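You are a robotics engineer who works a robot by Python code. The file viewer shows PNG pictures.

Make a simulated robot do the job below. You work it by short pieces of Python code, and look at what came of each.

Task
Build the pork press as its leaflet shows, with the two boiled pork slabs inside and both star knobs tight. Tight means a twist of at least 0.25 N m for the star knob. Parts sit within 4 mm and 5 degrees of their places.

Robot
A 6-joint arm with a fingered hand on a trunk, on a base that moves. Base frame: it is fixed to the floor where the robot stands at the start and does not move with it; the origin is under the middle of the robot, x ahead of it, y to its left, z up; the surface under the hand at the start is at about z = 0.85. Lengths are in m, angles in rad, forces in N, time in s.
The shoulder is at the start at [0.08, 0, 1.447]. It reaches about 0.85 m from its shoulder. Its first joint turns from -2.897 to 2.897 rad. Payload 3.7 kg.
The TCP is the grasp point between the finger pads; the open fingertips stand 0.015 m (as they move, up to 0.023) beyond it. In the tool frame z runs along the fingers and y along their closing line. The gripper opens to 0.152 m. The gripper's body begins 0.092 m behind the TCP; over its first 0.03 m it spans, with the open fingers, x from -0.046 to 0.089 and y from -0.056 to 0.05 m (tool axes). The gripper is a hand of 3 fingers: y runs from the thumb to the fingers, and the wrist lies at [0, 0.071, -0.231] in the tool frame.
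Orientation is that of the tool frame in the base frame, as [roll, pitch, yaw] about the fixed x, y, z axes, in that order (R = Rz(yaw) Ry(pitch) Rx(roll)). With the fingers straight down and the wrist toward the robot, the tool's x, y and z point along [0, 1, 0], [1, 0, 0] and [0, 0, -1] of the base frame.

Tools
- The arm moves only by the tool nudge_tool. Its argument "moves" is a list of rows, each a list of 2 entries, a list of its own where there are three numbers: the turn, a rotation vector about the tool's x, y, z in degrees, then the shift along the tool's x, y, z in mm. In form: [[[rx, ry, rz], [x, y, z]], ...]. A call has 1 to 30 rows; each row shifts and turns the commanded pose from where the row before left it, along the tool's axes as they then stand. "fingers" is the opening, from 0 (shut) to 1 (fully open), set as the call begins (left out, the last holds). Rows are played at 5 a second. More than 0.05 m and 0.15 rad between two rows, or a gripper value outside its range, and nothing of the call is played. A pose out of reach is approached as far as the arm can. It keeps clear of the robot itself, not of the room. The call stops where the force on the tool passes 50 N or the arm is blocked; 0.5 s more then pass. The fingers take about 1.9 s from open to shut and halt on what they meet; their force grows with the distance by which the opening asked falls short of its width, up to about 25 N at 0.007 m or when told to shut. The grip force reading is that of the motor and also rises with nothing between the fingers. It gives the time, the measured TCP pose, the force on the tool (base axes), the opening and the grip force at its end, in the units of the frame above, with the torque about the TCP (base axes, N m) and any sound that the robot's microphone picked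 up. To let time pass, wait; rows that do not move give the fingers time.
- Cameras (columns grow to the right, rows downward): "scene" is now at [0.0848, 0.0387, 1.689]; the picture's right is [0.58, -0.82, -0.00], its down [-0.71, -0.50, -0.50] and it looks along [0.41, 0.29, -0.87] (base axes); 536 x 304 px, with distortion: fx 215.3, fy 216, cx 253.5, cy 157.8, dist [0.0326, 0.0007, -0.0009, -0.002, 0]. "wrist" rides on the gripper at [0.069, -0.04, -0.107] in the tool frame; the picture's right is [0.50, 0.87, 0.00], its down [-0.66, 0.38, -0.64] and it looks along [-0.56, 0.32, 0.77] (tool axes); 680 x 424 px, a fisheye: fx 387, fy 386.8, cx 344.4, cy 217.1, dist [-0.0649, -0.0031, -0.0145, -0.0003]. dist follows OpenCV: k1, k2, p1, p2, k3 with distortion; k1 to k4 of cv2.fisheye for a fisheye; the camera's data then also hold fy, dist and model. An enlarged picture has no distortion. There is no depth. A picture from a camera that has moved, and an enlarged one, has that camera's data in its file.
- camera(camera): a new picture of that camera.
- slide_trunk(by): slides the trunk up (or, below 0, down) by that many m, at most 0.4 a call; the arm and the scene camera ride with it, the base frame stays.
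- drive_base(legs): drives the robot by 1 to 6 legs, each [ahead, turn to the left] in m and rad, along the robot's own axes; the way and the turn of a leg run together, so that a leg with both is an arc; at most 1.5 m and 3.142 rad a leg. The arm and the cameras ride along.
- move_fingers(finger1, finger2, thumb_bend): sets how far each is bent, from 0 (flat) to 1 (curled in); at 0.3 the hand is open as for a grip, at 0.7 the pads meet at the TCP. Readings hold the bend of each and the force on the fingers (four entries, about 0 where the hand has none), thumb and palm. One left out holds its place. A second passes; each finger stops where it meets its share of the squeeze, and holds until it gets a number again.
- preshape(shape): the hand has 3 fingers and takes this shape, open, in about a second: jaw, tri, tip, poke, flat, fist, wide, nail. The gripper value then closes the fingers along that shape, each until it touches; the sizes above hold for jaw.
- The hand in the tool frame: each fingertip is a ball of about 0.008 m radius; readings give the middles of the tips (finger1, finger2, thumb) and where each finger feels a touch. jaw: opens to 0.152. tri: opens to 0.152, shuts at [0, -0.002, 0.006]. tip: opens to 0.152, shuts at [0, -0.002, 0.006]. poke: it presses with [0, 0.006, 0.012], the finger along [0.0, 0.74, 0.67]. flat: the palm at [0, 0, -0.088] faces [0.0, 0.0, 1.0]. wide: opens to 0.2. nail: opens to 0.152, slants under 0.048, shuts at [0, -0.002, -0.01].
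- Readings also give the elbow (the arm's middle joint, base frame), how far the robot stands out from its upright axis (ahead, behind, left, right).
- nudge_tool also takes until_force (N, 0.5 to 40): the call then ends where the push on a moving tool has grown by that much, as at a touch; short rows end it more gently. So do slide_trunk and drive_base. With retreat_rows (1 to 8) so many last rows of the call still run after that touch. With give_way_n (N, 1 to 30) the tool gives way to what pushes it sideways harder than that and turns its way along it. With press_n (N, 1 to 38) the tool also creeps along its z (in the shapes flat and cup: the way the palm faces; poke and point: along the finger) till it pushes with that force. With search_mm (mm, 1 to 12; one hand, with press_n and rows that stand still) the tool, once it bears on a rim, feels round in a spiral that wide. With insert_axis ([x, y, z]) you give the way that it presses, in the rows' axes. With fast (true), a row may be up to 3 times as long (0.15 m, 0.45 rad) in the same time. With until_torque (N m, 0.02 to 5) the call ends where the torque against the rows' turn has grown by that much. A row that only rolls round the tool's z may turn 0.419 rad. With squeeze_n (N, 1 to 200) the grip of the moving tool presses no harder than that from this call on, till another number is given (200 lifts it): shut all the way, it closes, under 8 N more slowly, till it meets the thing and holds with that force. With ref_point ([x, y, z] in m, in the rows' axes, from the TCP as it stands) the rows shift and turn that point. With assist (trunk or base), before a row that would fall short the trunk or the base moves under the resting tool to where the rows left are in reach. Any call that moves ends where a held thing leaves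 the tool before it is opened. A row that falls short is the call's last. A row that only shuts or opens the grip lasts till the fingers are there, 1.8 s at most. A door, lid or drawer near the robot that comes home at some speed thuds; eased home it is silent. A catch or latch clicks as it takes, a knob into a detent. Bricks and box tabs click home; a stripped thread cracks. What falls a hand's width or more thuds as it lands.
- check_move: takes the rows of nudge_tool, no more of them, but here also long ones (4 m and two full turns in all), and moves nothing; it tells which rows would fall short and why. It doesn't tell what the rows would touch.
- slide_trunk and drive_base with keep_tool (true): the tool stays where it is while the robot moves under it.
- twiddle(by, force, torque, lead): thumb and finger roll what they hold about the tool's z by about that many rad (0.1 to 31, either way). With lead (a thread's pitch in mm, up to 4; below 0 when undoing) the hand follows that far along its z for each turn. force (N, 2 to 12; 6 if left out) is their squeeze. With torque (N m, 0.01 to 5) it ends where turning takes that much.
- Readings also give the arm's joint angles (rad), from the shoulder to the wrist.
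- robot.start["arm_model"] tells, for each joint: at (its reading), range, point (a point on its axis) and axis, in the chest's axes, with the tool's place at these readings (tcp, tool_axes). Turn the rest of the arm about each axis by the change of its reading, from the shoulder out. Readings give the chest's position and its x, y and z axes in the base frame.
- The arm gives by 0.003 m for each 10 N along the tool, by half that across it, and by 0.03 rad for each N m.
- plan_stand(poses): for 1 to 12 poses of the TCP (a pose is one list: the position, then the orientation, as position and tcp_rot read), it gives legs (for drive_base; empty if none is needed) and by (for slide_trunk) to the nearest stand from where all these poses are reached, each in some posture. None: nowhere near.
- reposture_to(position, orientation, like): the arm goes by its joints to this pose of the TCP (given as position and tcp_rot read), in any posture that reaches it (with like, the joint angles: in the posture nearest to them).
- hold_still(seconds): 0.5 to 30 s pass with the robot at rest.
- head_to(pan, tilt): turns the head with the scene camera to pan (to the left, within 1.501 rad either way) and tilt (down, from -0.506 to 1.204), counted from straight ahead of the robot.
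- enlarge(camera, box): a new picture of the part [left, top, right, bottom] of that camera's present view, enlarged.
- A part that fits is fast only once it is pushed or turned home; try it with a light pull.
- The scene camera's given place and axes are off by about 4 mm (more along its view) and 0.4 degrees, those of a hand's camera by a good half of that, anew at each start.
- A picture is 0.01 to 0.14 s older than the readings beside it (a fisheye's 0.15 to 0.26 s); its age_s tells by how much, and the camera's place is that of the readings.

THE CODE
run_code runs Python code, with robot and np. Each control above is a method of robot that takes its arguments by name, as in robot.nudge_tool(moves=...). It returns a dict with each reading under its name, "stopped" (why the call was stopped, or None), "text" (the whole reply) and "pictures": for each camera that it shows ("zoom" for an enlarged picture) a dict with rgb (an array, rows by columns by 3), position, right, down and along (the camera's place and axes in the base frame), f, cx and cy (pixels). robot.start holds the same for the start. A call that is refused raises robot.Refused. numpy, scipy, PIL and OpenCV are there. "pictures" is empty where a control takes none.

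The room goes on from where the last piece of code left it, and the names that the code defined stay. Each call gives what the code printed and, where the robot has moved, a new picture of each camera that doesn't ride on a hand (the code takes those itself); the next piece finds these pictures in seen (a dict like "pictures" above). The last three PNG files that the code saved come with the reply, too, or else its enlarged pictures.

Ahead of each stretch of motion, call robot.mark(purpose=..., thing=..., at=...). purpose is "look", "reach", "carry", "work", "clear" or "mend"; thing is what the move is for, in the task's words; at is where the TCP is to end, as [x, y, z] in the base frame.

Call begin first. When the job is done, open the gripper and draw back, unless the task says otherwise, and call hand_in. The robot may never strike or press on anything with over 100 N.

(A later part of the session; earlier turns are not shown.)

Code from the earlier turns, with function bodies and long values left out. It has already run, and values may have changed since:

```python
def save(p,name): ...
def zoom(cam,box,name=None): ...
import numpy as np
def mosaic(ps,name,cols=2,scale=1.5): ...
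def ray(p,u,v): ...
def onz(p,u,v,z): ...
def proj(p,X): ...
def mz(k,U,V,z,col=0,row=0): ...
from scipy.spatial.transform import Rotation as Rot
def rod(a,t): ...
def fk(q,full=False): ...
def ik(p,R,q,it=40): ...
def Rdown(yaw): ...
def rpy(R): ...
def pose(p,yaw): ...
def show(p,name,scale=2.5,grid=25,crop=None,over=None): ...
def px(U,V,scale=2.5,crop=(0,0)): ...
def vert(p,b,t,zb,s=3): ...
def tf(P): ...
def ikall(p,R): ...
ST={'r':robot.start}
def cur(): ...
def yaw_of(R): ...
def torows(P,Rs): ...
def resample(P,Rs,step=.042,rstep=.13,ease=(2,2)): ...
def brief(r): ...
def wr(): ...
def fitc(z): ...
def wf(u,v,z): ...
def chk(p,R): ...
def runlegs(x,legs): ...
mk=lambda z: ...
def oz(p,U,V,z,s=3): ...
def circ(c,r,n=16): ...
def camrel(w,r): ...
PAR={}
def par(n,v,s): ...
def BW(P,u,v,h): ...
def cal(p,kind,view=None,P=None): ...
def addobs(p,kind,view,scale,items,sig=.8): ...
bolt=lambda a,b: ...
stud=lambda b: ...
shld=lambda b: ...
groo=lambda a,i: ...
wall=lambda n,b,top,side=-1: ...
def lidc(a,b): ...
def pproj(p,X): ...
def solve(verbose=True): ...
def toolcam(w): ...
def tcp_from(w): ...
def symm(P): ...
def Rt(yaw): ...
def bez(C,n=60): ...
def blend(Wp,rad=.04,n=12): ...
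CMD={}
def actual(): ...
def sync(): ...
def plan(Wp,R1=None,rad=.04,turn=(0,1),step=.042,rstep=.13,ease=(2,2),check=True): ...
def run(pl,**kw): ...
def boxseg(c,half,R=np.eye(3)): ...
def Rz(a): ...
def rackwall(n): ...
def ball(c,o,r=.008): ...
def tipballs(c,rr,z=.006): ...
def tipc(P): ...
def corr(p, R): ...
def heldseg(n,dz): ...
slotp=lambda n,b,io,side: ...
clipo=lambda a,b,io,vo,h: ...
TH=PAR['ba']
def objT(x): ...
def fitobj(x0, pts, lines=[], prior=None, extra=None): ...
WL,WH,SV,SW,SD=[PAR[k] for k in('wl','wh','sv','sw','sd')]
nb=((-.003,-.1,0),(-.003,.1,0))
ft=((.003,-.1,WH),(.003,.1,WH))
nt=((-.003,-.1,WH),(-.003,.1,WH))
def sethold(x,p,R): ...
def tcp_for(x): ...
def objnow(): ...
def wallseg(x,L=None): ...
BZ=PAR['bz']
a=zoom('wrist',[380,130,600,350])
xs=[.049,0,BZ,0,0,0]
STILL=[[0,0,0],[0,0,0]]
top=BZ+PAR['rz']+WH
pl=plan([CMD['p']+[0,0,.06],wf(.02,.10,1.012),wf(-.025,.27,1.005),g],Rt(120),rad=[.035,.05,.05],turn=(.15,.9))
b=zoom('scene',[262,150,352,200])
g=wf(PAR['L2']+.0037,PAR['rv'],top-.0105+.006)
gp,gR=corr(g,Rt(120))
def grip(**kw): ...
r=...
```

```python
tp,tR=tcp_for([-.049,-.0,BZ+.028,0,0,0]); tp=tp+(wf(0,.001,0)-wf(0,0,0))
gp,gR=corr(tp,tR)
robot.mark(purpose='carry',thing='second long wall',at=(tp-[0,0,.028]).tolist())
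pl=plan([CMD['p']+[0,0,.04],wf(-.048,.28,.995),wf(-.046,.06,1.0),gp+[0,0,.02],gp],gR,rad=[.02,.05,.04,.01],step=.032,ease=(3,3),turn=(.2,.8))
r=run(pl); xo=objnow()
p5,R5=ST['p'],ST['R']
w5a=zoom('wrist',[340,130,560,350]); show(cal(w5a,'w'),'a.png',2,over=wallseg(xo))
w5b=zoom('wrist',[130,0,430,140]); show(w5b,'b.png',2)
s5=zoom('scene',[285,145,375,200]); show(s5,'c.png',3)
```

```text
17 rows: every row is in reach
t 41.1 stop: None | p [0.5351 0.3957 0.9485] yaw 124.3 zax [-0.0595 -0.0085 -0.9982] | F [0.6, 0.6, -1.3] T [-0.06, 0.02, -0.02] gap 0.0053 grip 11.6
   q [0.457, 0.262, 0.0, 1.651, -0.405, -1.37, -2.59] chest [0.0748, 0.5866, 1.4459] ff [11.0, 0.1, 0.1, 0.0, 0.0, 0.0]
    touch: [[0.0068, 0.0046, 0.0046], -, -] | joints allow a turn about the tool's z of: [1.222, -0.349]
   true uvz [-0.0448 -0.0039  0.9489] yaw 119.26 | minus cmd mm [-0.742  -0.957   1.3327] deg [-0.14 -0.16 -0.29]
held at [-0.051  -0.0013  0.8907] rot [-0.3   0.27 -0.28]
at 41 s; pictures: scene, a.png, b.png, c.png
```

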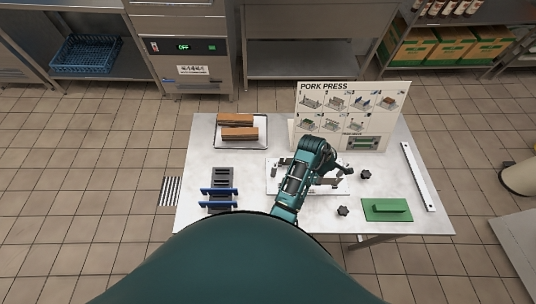

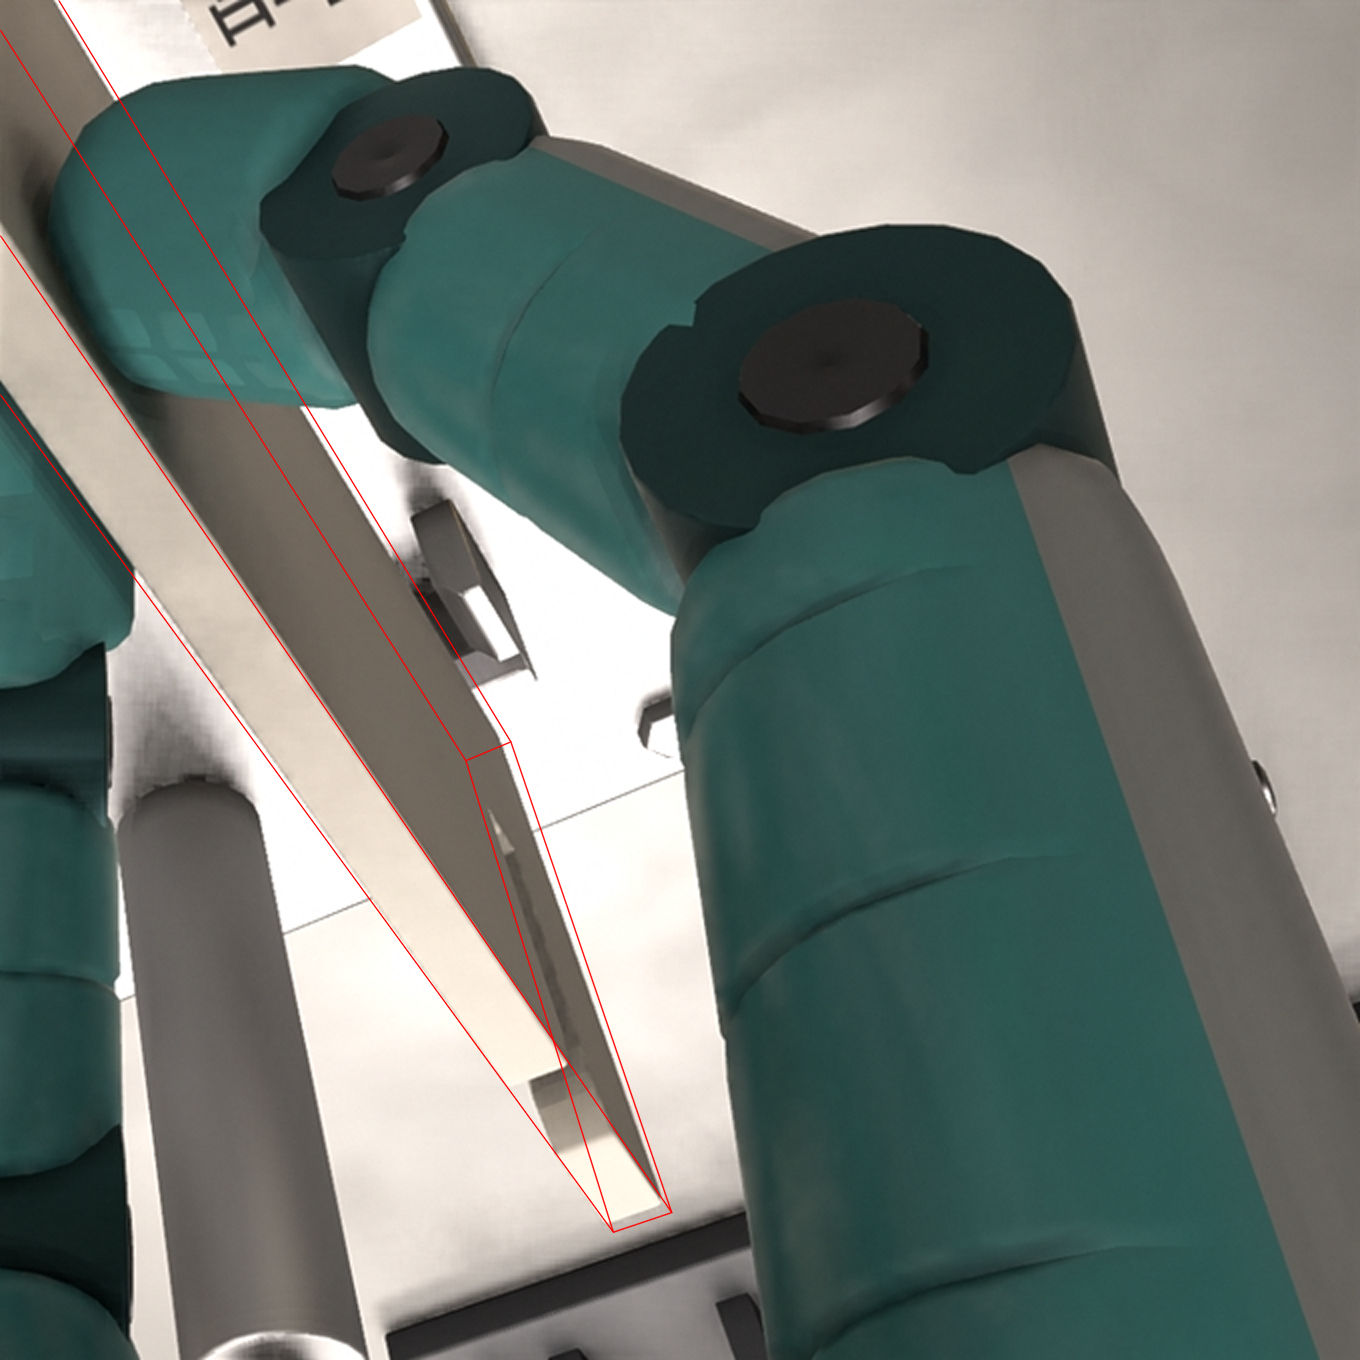

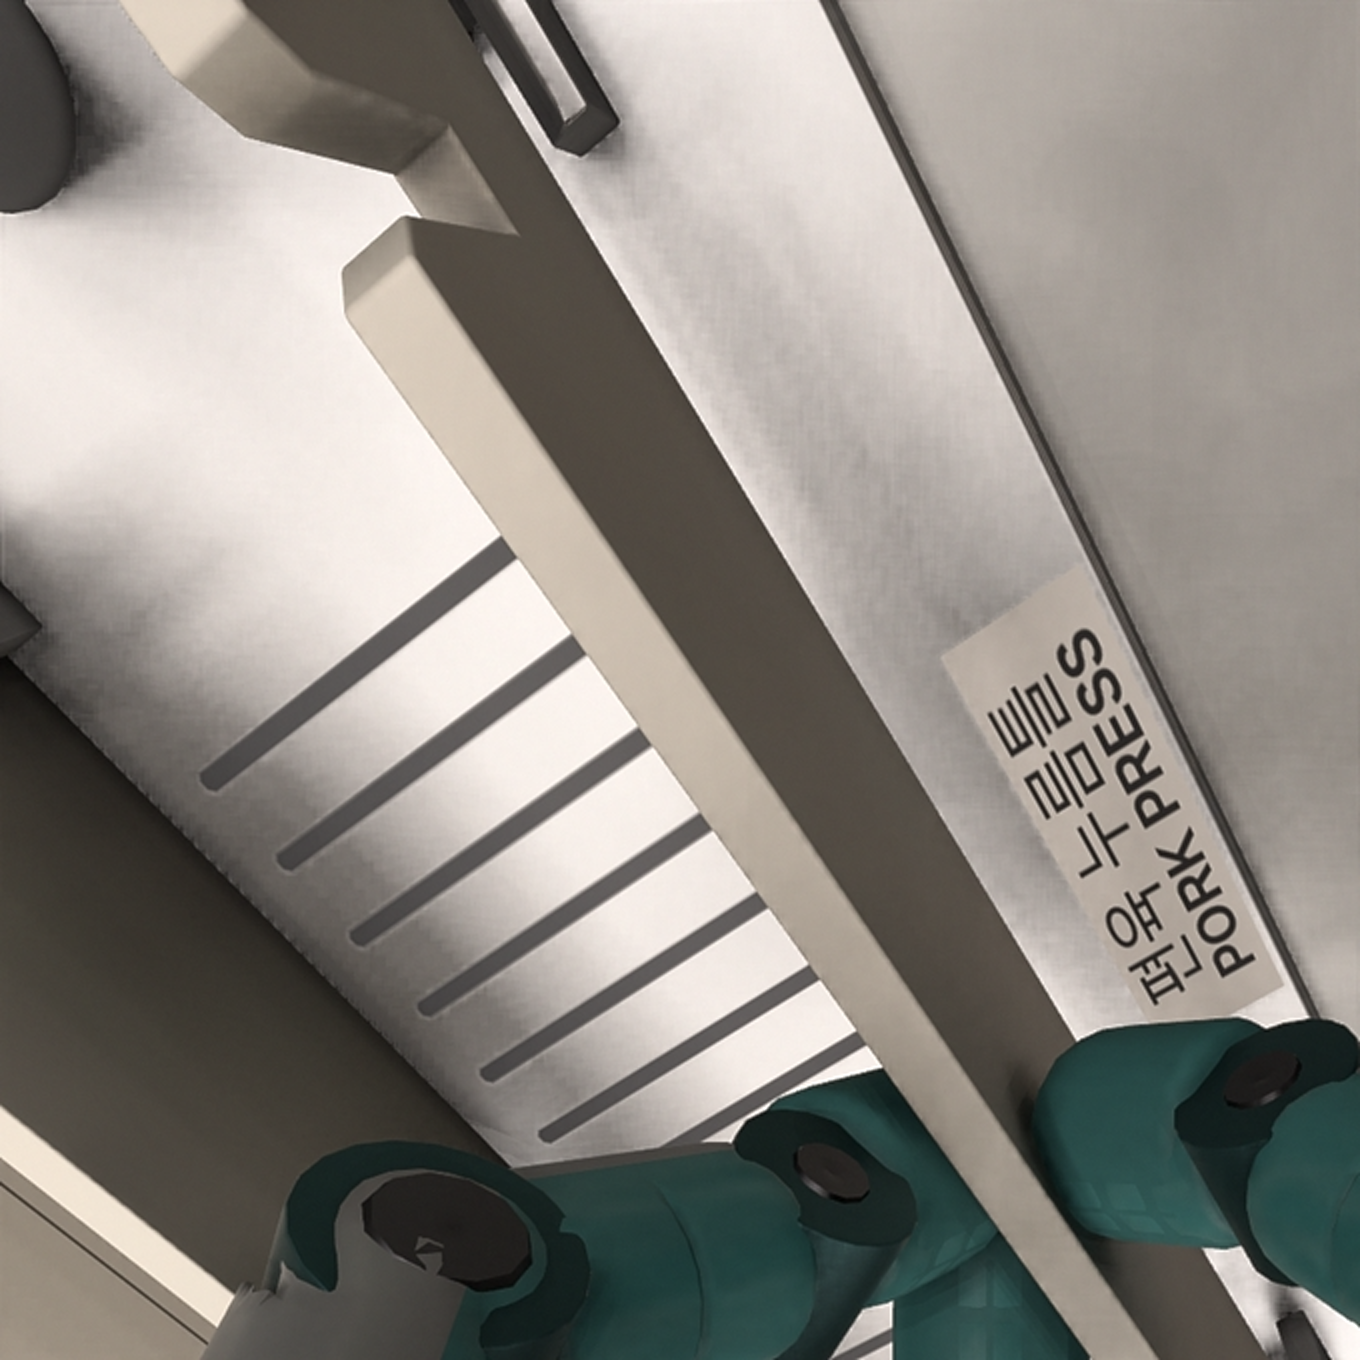

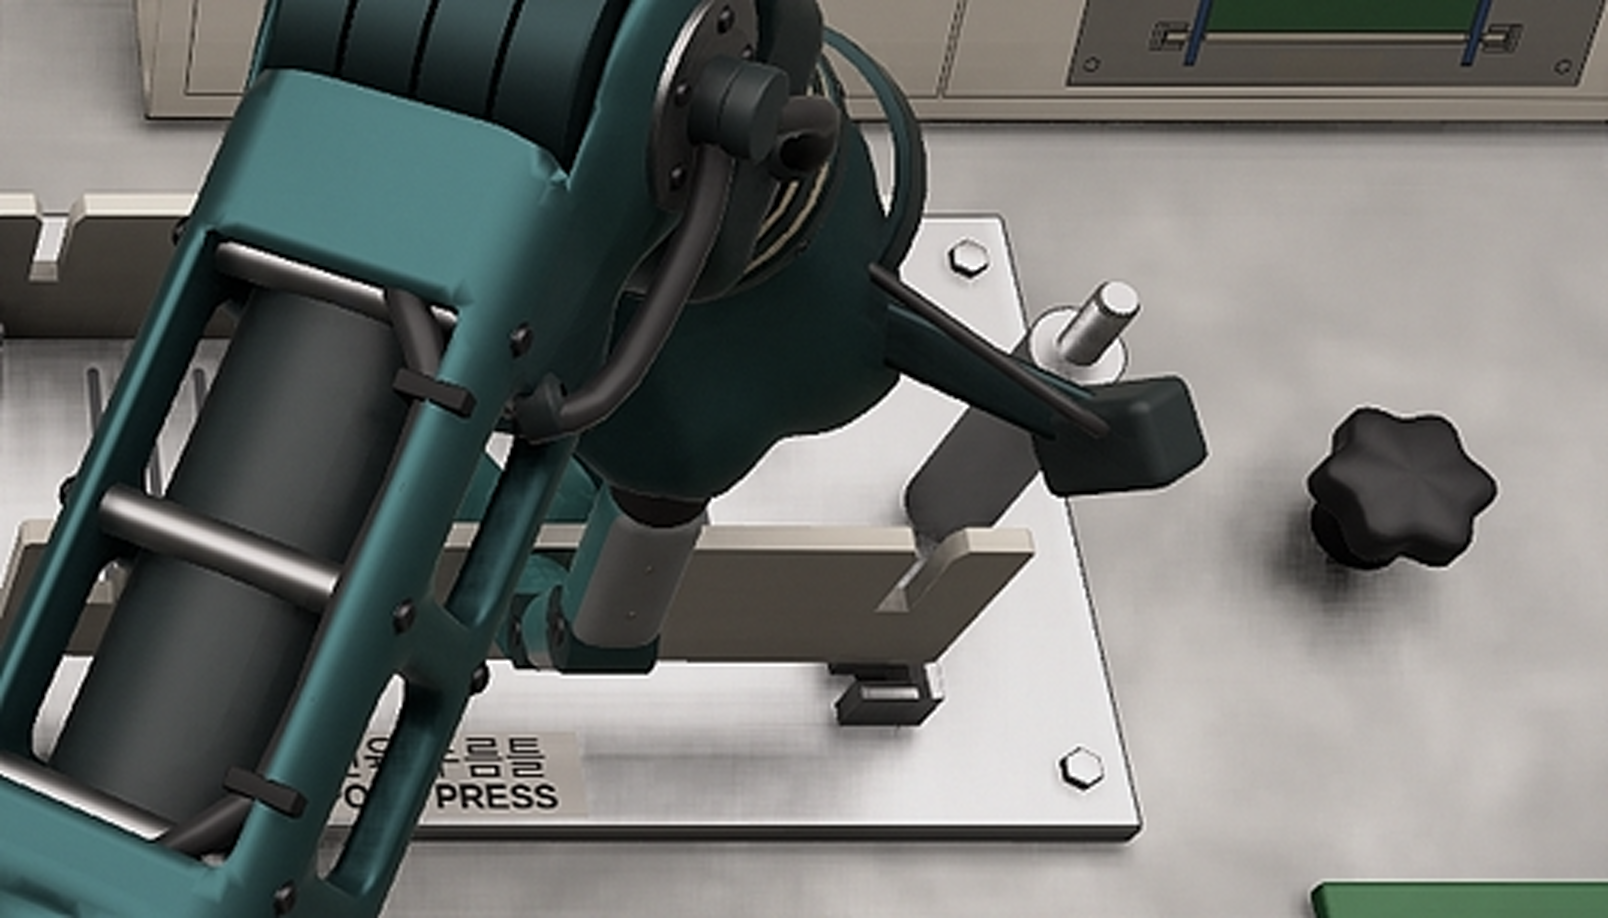

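```python
addobs(w5b,'w','w5',2,[(groo(1,11),(213,779)),(groo(1,10),(289,858)),(groo(1,8),(428,1007)),(groo(1,6),(547,1135)),(clipo(-1,-1,1,0,0),(620,127))],1.2)
addobs(w5a,'w','w5',2,[(clipo(-1,1,1,0,0),(451,499))],2)
addobs(s5,'s','v3',3,[(bolt(1,-1),(968,256)),(bolt(-1,-1),(1081,767)),(stud(-1),(1119,298)),(groo(1,0),(94,373)),(clipo(-1,-1,1,0,0),(838,725)),(clipo(-1,-1,1,1,0),(916,725))])
s=solve(); TH=PAR['ba']; BC=np.array([PAR['bx'],PAR['by']]); BZ=PAR['bz']
cA,cB,cS=cal(w5a,'w','w5'),cal(w5b,'w','w5'),cal(s5,'s','v3')
x=fitobj([-.05,0,.89,0,0,0],
 [(cA,2,[((-.003,WL,WH),(667,1211)),((.003,WL,WH),(612,1230)),((-.003,WL,0),(503,746))],1.5),
  (cB,2,[((-.003,-SV-SW,SD),(446,127)),((-.003,-SV+SW,SD),(520,236)),((.003,-SV-SW,SD),(395,175))],1.5),
  (cS,3,[((-.003,-WL,0),(935,664)),((-.003,-WL,WH),(1034,553)),((.003,-WL,WH),(1030,528)),((-.003,-SV-SW,SD),(905,611)),((-.003,-SV+SW,SD),(877,611)),((.003,WL,WH),(21,521))],.8)],
 [(cB,2,[(nb,(447,3)),(nb,(1077,1040)),(ft,(886,1070)),(ft,(118,2)),(nt,(990,1130))],1.),(cA,2,[(nb,(299,408)),(ft,(133,570)),(nt,(0,224))],1.),(cS,3,[(nb,(660,660)),(nb,(80,656)),(nt,(700,550))],.6)])
c,R=objT(x); print('bottom ends',tf(c+R@[0,WL,0]),tf(c+R@[0,-WL,0]),'top',tf(c+R@[0,0,WH]),'tcp',tf(p5))
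sethold(x,p5,R5)
```

```text
rms [('v1', 0.67), ('v1', 0.38), ('v1', 0.41), ('v0', 0.29), ('v0', 0.39), ('v0', 0.38), ('v0', 0.72), ('w2', 0.39), ('w2', 0.46), ('w3', 0.59), ('w3', 0.57), ('w3', 0.58), ('w3', 0.68), ('v1', 0.52), ('w4', 0.83), ('w4', 0.47), ('v2', 0.4), ('w5', 0.74), ('w5', 0.17), ('v3', 0.43)]
st0=7.1(1.5), sr0=-4.5(1.8), st1=-2.4(1.7), sr1=1.0(1.6), st2=6.0(1.8), sr2=-0.6(1.7), wt0=2.6(0.3), wr0=-2.5(1.7), wt1=1.6(0.6), wr1=0.9(1.6), wt2=-0.9(1.1), wr2=-3.2(1.7), bx=579.7(0.6), by=402.7(0.8), bz=859.5(1.1), ba=86.6(1.8), bu=70.1(0.2), bv=155.3(0.3), bh=2.9(0.3), pv=137.6(0.3), ph=85.9(0.5), sh=111.2(0.4), gu=37.7(0.1), gv=75.1(0.2), cuo=58.2(0.2), cuc=48.9(0.2), cvi=99.2(0.3), cvo=118.5(0.4), wl=112.0(0.3), wh=64.8(0.4), rz=-1.0(0.5), rv=351.3(0.6), bl=70.1(0.2), L1=15.1(0.3), L2=-35.0(0.3), B1=-85.4(0.4), B2=-135.8(0.4), lu=-141.7(0.8), lv=-294.8(0.7), la=2.4(3.1), lw=44.1(0.3), ll=86.9(0.4), lz=-2.7(1.4), sv=91.2(0.3), sw=3.7(0.1), sd=31.6(0.7), ch=18.2(0.5)
pos [-0.0501 -0.0012  0.8903] +- [0.0002 0.0001 0.0004] rot deg [ 1.11 -0.22 -0.21] +- [0.28 0.15 0.09] rest [] rms 1.67 max 5.7
bottom ends [-0.0497  0.1107  0.8925] [-0.0505 -0.1132  0.8881] top [-0.0503 -0.0025  0.955 ] tcp [-0.0448 -0.0034  0.9489]
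at 41 s; pictures: none, as the robot has not moved
```

```python
def multi(poses,step,rstep=.03,ease=(0,1)):
    P=[CMD['p']]+[p for p,_ in poses]; Rs=[CMD['R']]+[R for _,R in poses]
    P,Rs=resample(P,Rs,step,rstep,ease); return dict(rows=torows(P,Rs),P=P,Rs=Rs)
rx=np.radians(.2)
pl=multi([corr(*tcp_for([-.049,0,BZ+.022,rx,0,0])),corr(*tcp_for([-.049,0,BZ-.004,rx,0,0]))],.004)
r=run(pl,until_force=5); xo=objnow()
a=zoom('wrist',[340,130,560,350]); b=zoom('scene',[285,145,375,200])
xs=np.array([-.049,0,BZ,0,0,0])
A=show(cal(a,'w'),'a.png',1.5,over=wallseg(xs)); B=show(cal(b,'s','v3'),'b.png',2.5,over=wallseg(xs))
```

```text
t 43.6 stop: stopped in row 10: the force on the tool changed by as much as was asked; the commanded pose now lies on the row's line, as far along as the tool got | p [0.5381 0.3993 0.9214] yaw 124.4 zax [-0.0599 -0.0222 -0.998 ] | F [-0.9, 0.8, 0.8] T [-0.04, -0.02, -0.05] gap 0.0055 grip 12.3
   q [0.442, 0.246, 0.0, 1.56, -0.433, -1.272, -2.536] chest [0.0747, 0.5867, 1.4459] ff [11.4, 0.0, 0.1, 0.0, 0.0, 0.0]
    touch: [[0.0063, 0.0042, 0.0052], -, -] | joints allow a turn about the tool's z of: [1.571, -0.349] | stopped in row 10: the force on the tool changed by as much as was asked; the commanded pose now lies on the row's line, as far along as the tool got
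   true uvz [-0.0407 -0.0008  0.9201] yaw 119.53 | minus cmd mm [0. 0. 0.] deg [0. 0. 0.]
held at [-0.0461  0.0006  0.8615] rot [ 0.39 -0.14  0.06]
at 44 s; pictures: scene, a.png, b.png
```

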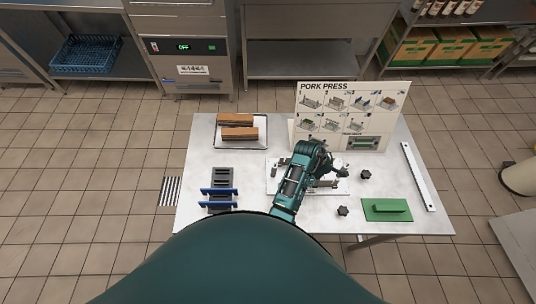

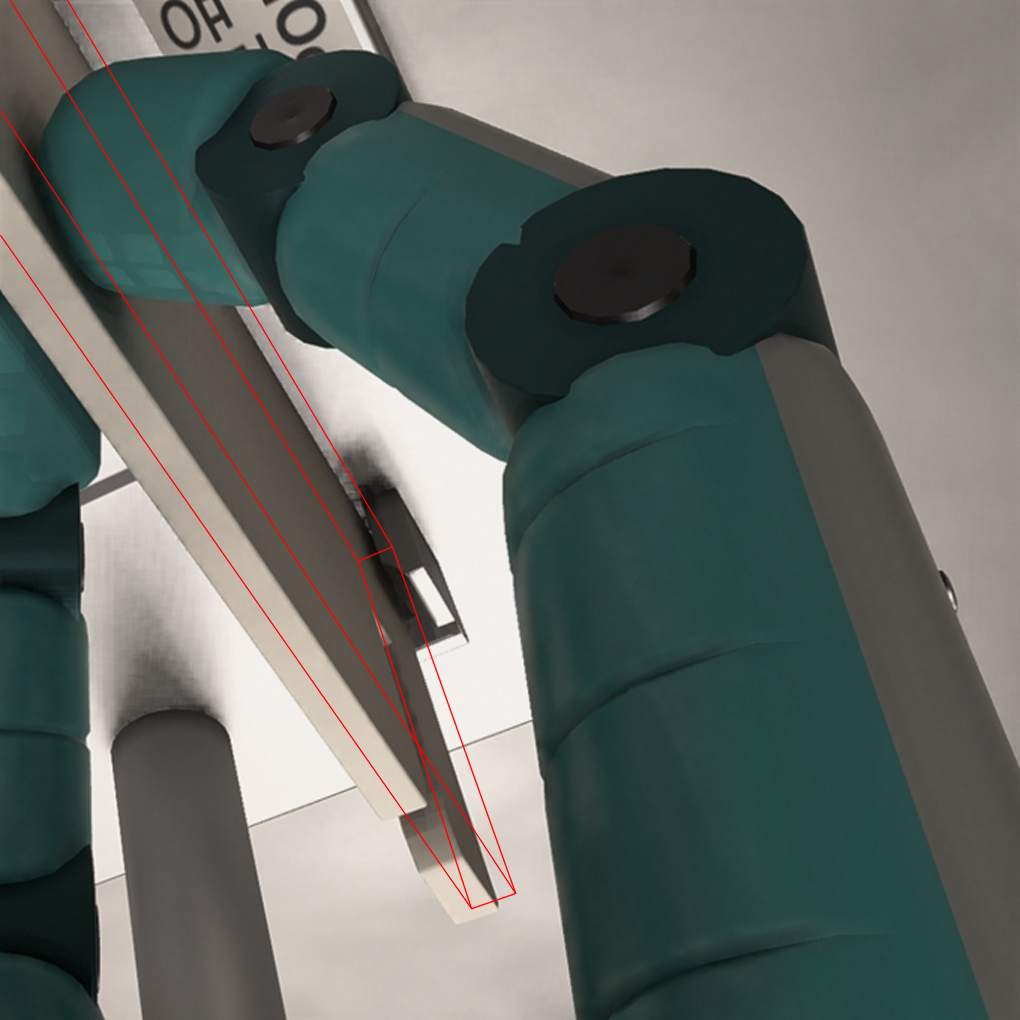

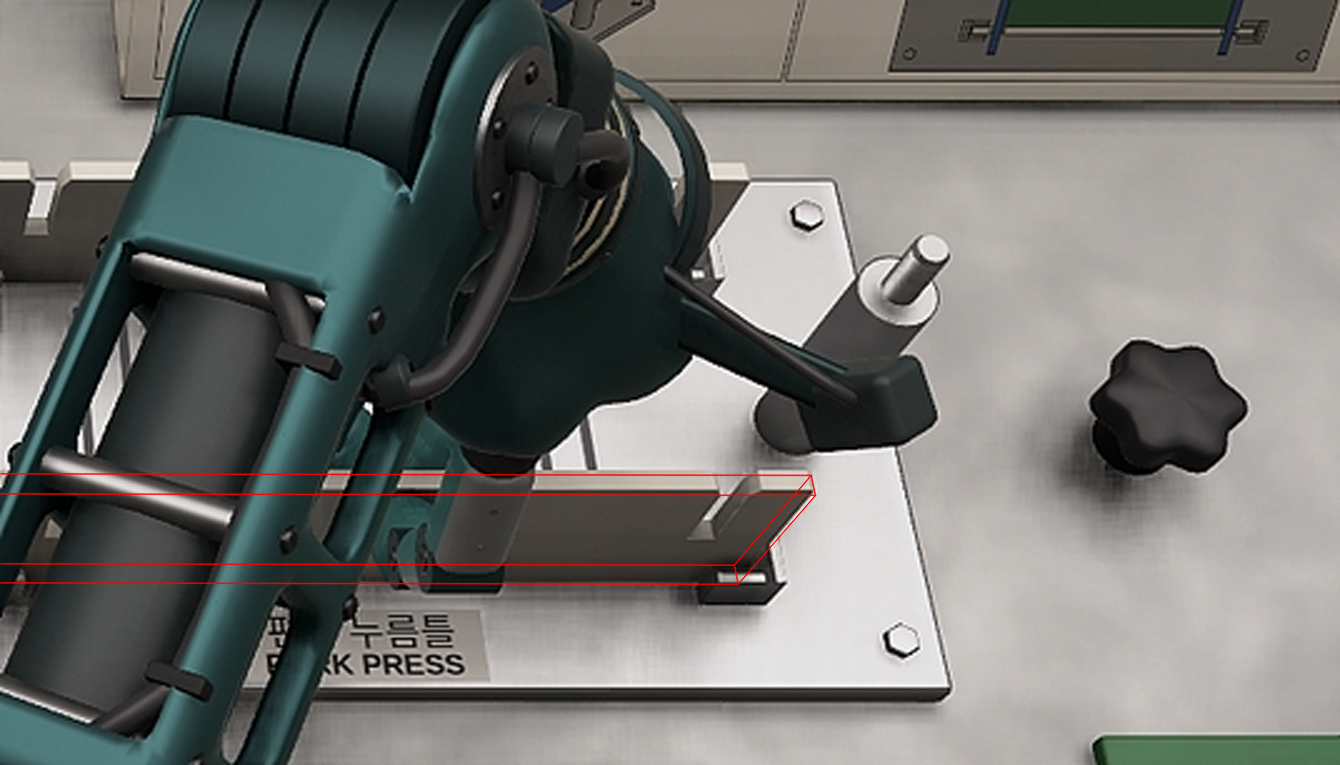

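```python
def chestpose():
    r=ST['r']; return np.array(r['chest position']),np.array(r['chest axes']).T
def reach(p,R,dz=0,fw=0,cz=None):
    c,A=chestpose(); c=c+[0,0,dz]+A[:,0]*fw
    q=ikall(A.T@(p-c),A.T@R)
    return None if q is None else q.round(2)
def lean(R,axis_deg,deg):  # lean the hand's top toward table direction axis_deg
    a=np.radians(axis_deg)+TH; ax=np.array([-np.sin(a),np.cos(a),0]); return Rot.from_rotvec(ax*np.radians(deg)).as_matrix()@R
for dz in(0,.03):
    print('trunk',dz)
    for nm,p,R in[('B1 pick120',wf(-.08,.351,.92),Rt(120)),('B1 up',wf(-.08,.351,.96),Rt(120)),('mid',wf(-.04,.1,1.04),Rt(90)),('mid2',wf(-.0,-.03,1.0),Rt(50)),('R30 hover',wf(0,-.097,.995),lean(Rt(30),-90,3.5)),('R30',wf(0,-.097,.92),lean(Rt(30),-90,3.5)),
        ('B1 pick180',wf(-.09,.351,.92),Rt(180)),('B2 pick180',wf(-.14,.351,.92),Rt(180)),('B2 up',wf(-.14,.351,.97),Rt(180)),('L90 hover',wf(0,.097,1.0),lean(Rt(90),90,3.5)),('L90',wf(0,.097,.92),lean(Rt(90),90,3.5)),('R90 hover',wf(-.025,-.085,1.0),lean(Rt(90),90,3.5))]:
        print('  ',nm,reach(p,R,dz))
```

```text
trunk 0
   B1 pick120 [-0.56  0.15  0.    1.7  -0.72 -1.81 -1.72]
   B1 up [-0.56  0.17  0.    1.82 -0.75 -1.92 -1.82]
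   mid [ 0.15  0.33  0.    1.91 -0.77 -1.98 -2.14]
   mid2 [ 0.42  0.65  0.    1.19 -0.73 -1.95 -1.54]
   R30 hover [ 0.57  0.95  0.    0.56 -0.59 -1.85 -1.19]
   R30 None
   B1 pick180 [-0.47 -0.06  0.    1.94 -0.31 -1.26 -2.68]
   B2 pick180 [-0.56 -0.18  0.    2.06 -0.37 -1.28 -2.58]
   B2 up [-0.56 -0.14  0.    2.22 -0.35 -1.47 -2.66]
   L90 hover [ 0.11  0.38  0.    1.65 -0.78 -1.82 -1.97]
   L90 [ 0.11  0.34  0.    1.41 -0.75 -1.62 -1.77]
   R90 hover [ 0.54  0.48  0.    1.48 -0.63 -1.52 -2.22]
trunk 0.03
   B1 pick120 [-0.56  0.14  0.    1.6  -0.71 -1.72 -1.64]
   B1 up [-0.56  0.15  0.    1.73 -0.73 -1.83 -1.74]
   mid [ 0.15  0.29  0.    1.85 -0.74 -1.91 -2.06]
   mid2 [ 0.42  0.64  0.    1.09 -0.7  -1.87 -1.46]
   R30 hover None
   R30 None
   B1 pick180 [-0.47 -0.07  0.    1.84 -0.32 -1.15 -2.64]
   B2 pick180 [-0.56 -0.19  0.    1.96 -0.38 -1.18 -2.54]
   B2 up [-0.56 -0.17  0.    2.13 -0.36 -1.36 -2.61]
   L90 hover [ 0.11  0.36  0.    1.57 -0.77 -1.75 -1.89]
   L90 [ 0.11  0.34  0.    1.29 -0.75 -1.54 -1.69]
   R90 hover [ 0.54  0.46  0.    1.39 -0.64 -1.44 -2.16]
at 44 s; pictures: none, as the robot has not moved
```

```python
robot.mark(purpose='clear',thing='second long wall',at=(CMD['p']+[0,0,.05]).tolist())
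r=brief(robot.nudge_tool(moves=[STILL],fingers=0.21))
top=BZ+PAR['rz']+WH
g=wf(PAR['B1']-.005,PAR['rv'],.95)
robot.mark(purpose='reach',thing='first blue end wall',at=g.tolist())
pl=plan([CMD['p']+[0,0,.06],wf(-.06,.10,1.008),wf(-.085,.29,1.0),g],Rt(180),rad=[.035,.05,.05],turn=(.15,.92))
print(np.array([np.r_[tf(p),yaw_of(R)] for p,R in zip(pl['P'],pl['Rs'])]))
r=run(pl)
b=zoom('scene',[262,150,352,200]); s6=b; show(cal(b,'s','v3'),'b.png',3,over=wallseg(np.array([.049,0,BZ,0,0,0]))+wallseg(np.array([-.049,0,BZ,0,0,0])))
show(cal(ST['w'],'w'),'a.png',2,over=sum([rackwall(n) for n in('B2','B1')],[]))
```

```text
t 44.7 stop: None | p [0.5383 0.3991 0.921 ] yaw 124.4 zax [-0.0599 -0.0222 -0.998 ] | F [0.7, -0.2, 0.1] T [-0.02, 0.0, 0.01] gap 0.0338 grip 0.1
   q [0.442, 0.246, 0.0, 1.56, -0.433, -1.272, -2.536] chest [0.0749, 0.5864, 1.4459] ff [0.0, 0.1, 0.0, 0.0, 0.0, 0.0]
    mean force: [0.18, 0.38, -0.01] | joints allow a turn about the tool's z of: [1.571, -0.349]
13 rows: every row is in reach
[[  -0.0407   -0.0008    0.9201  124.4957]
 [  -0.0407   -0.0008    0.9334  124.4957]
 [  -0.041     0.0011    0.9598  124.4957]
 [  -0.0459    0.0264    0.9872  127.3742]
 [  -0.0528    0.0624    0.9974  134.4407]
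 [  -0.0592    0.0994    1.004   141.5077]
 [  -0.0648    0.137     1.0062  148.5745]
 [  -0.0698    0.1748    1.0049  155.6406]
 [  -0.0748    0.2126    1.0033  162.7056]
 [  -0.0798    0.2503    1.0013  169.7691]
 [  -0.0842    0.2871    0.9927  176.8308]
 [  -0.0877    0.3204    0.9747 -176.1094]
 [  -0.0895    0.3411    0.9584 -175.0382]
 [  -0.0904    0.3513    0.95   -175.0382]]
t 47.8 stop: None | p [0.4548 0.7448 0.9489] yaw -174.9 zax [-0.0014 -0.0021 -1.    ] | F [0.5, 0.3, -0.1] T [0.01, -0.02, 0.03] gap 0.0332 grip 0.2
   q [-0.478, -0.045, 0.0, 2.037, -0.305, -1.365, -2.702] chest [0.0749, 0.5867, 1.4459] ff [0.0, 0.0, 0.1, 0.0, 0.1, 0.0]
    joints allow a turn about the tool's z of: [1.222, -0.175]
   true uvz [-0.0938  0.3515  0.9478] yaw -179.79 | minus cmd mm [-3.4153  0.1848 -2.2263] deg [-0.05  0.16  0.21]
at 48 s; pictures: scene, b.png, a.png
```

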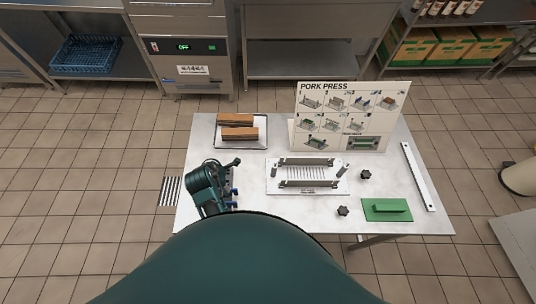

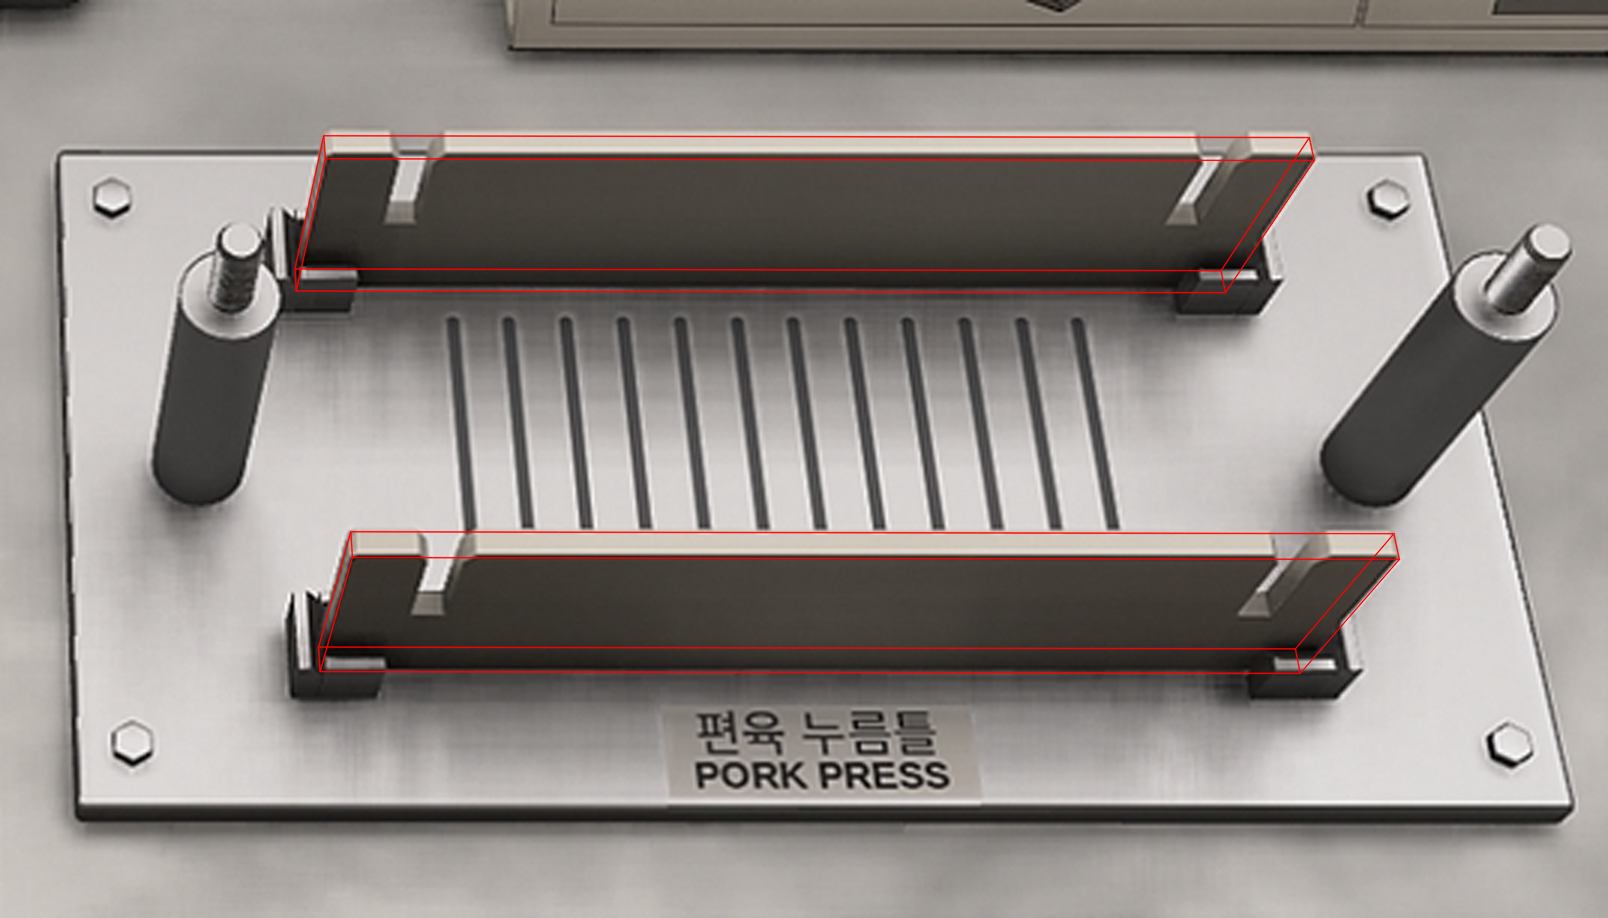

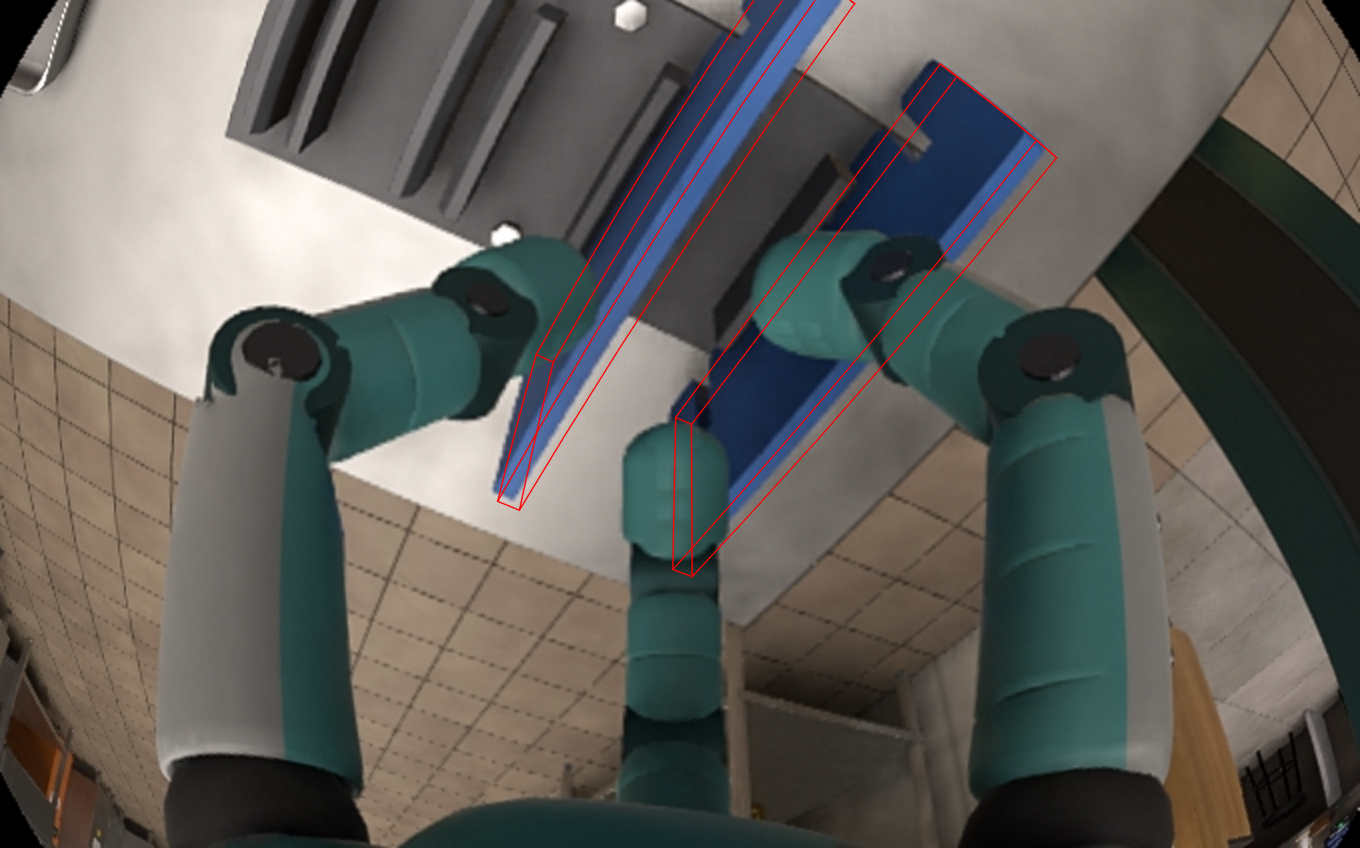

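```python
ST['p'],ST['R'],ST['w']=actual(); print(tf(ST['p']),ST['w']['age_s'])
w7a=zoom('wrist',[220,0,540,280]); show(cal(w7a,'w'),'a.png',2.2,over=sum([rackwall(n) for n in('B2','B1')],[]))
w7b=zoom('wrist',[340,0,540,60]); show(w7b,'b.png',2)
```

```text
[-0.0938  0.3515  0.9478] 0.224
at 48 s; pictures: a.png, b.png
```

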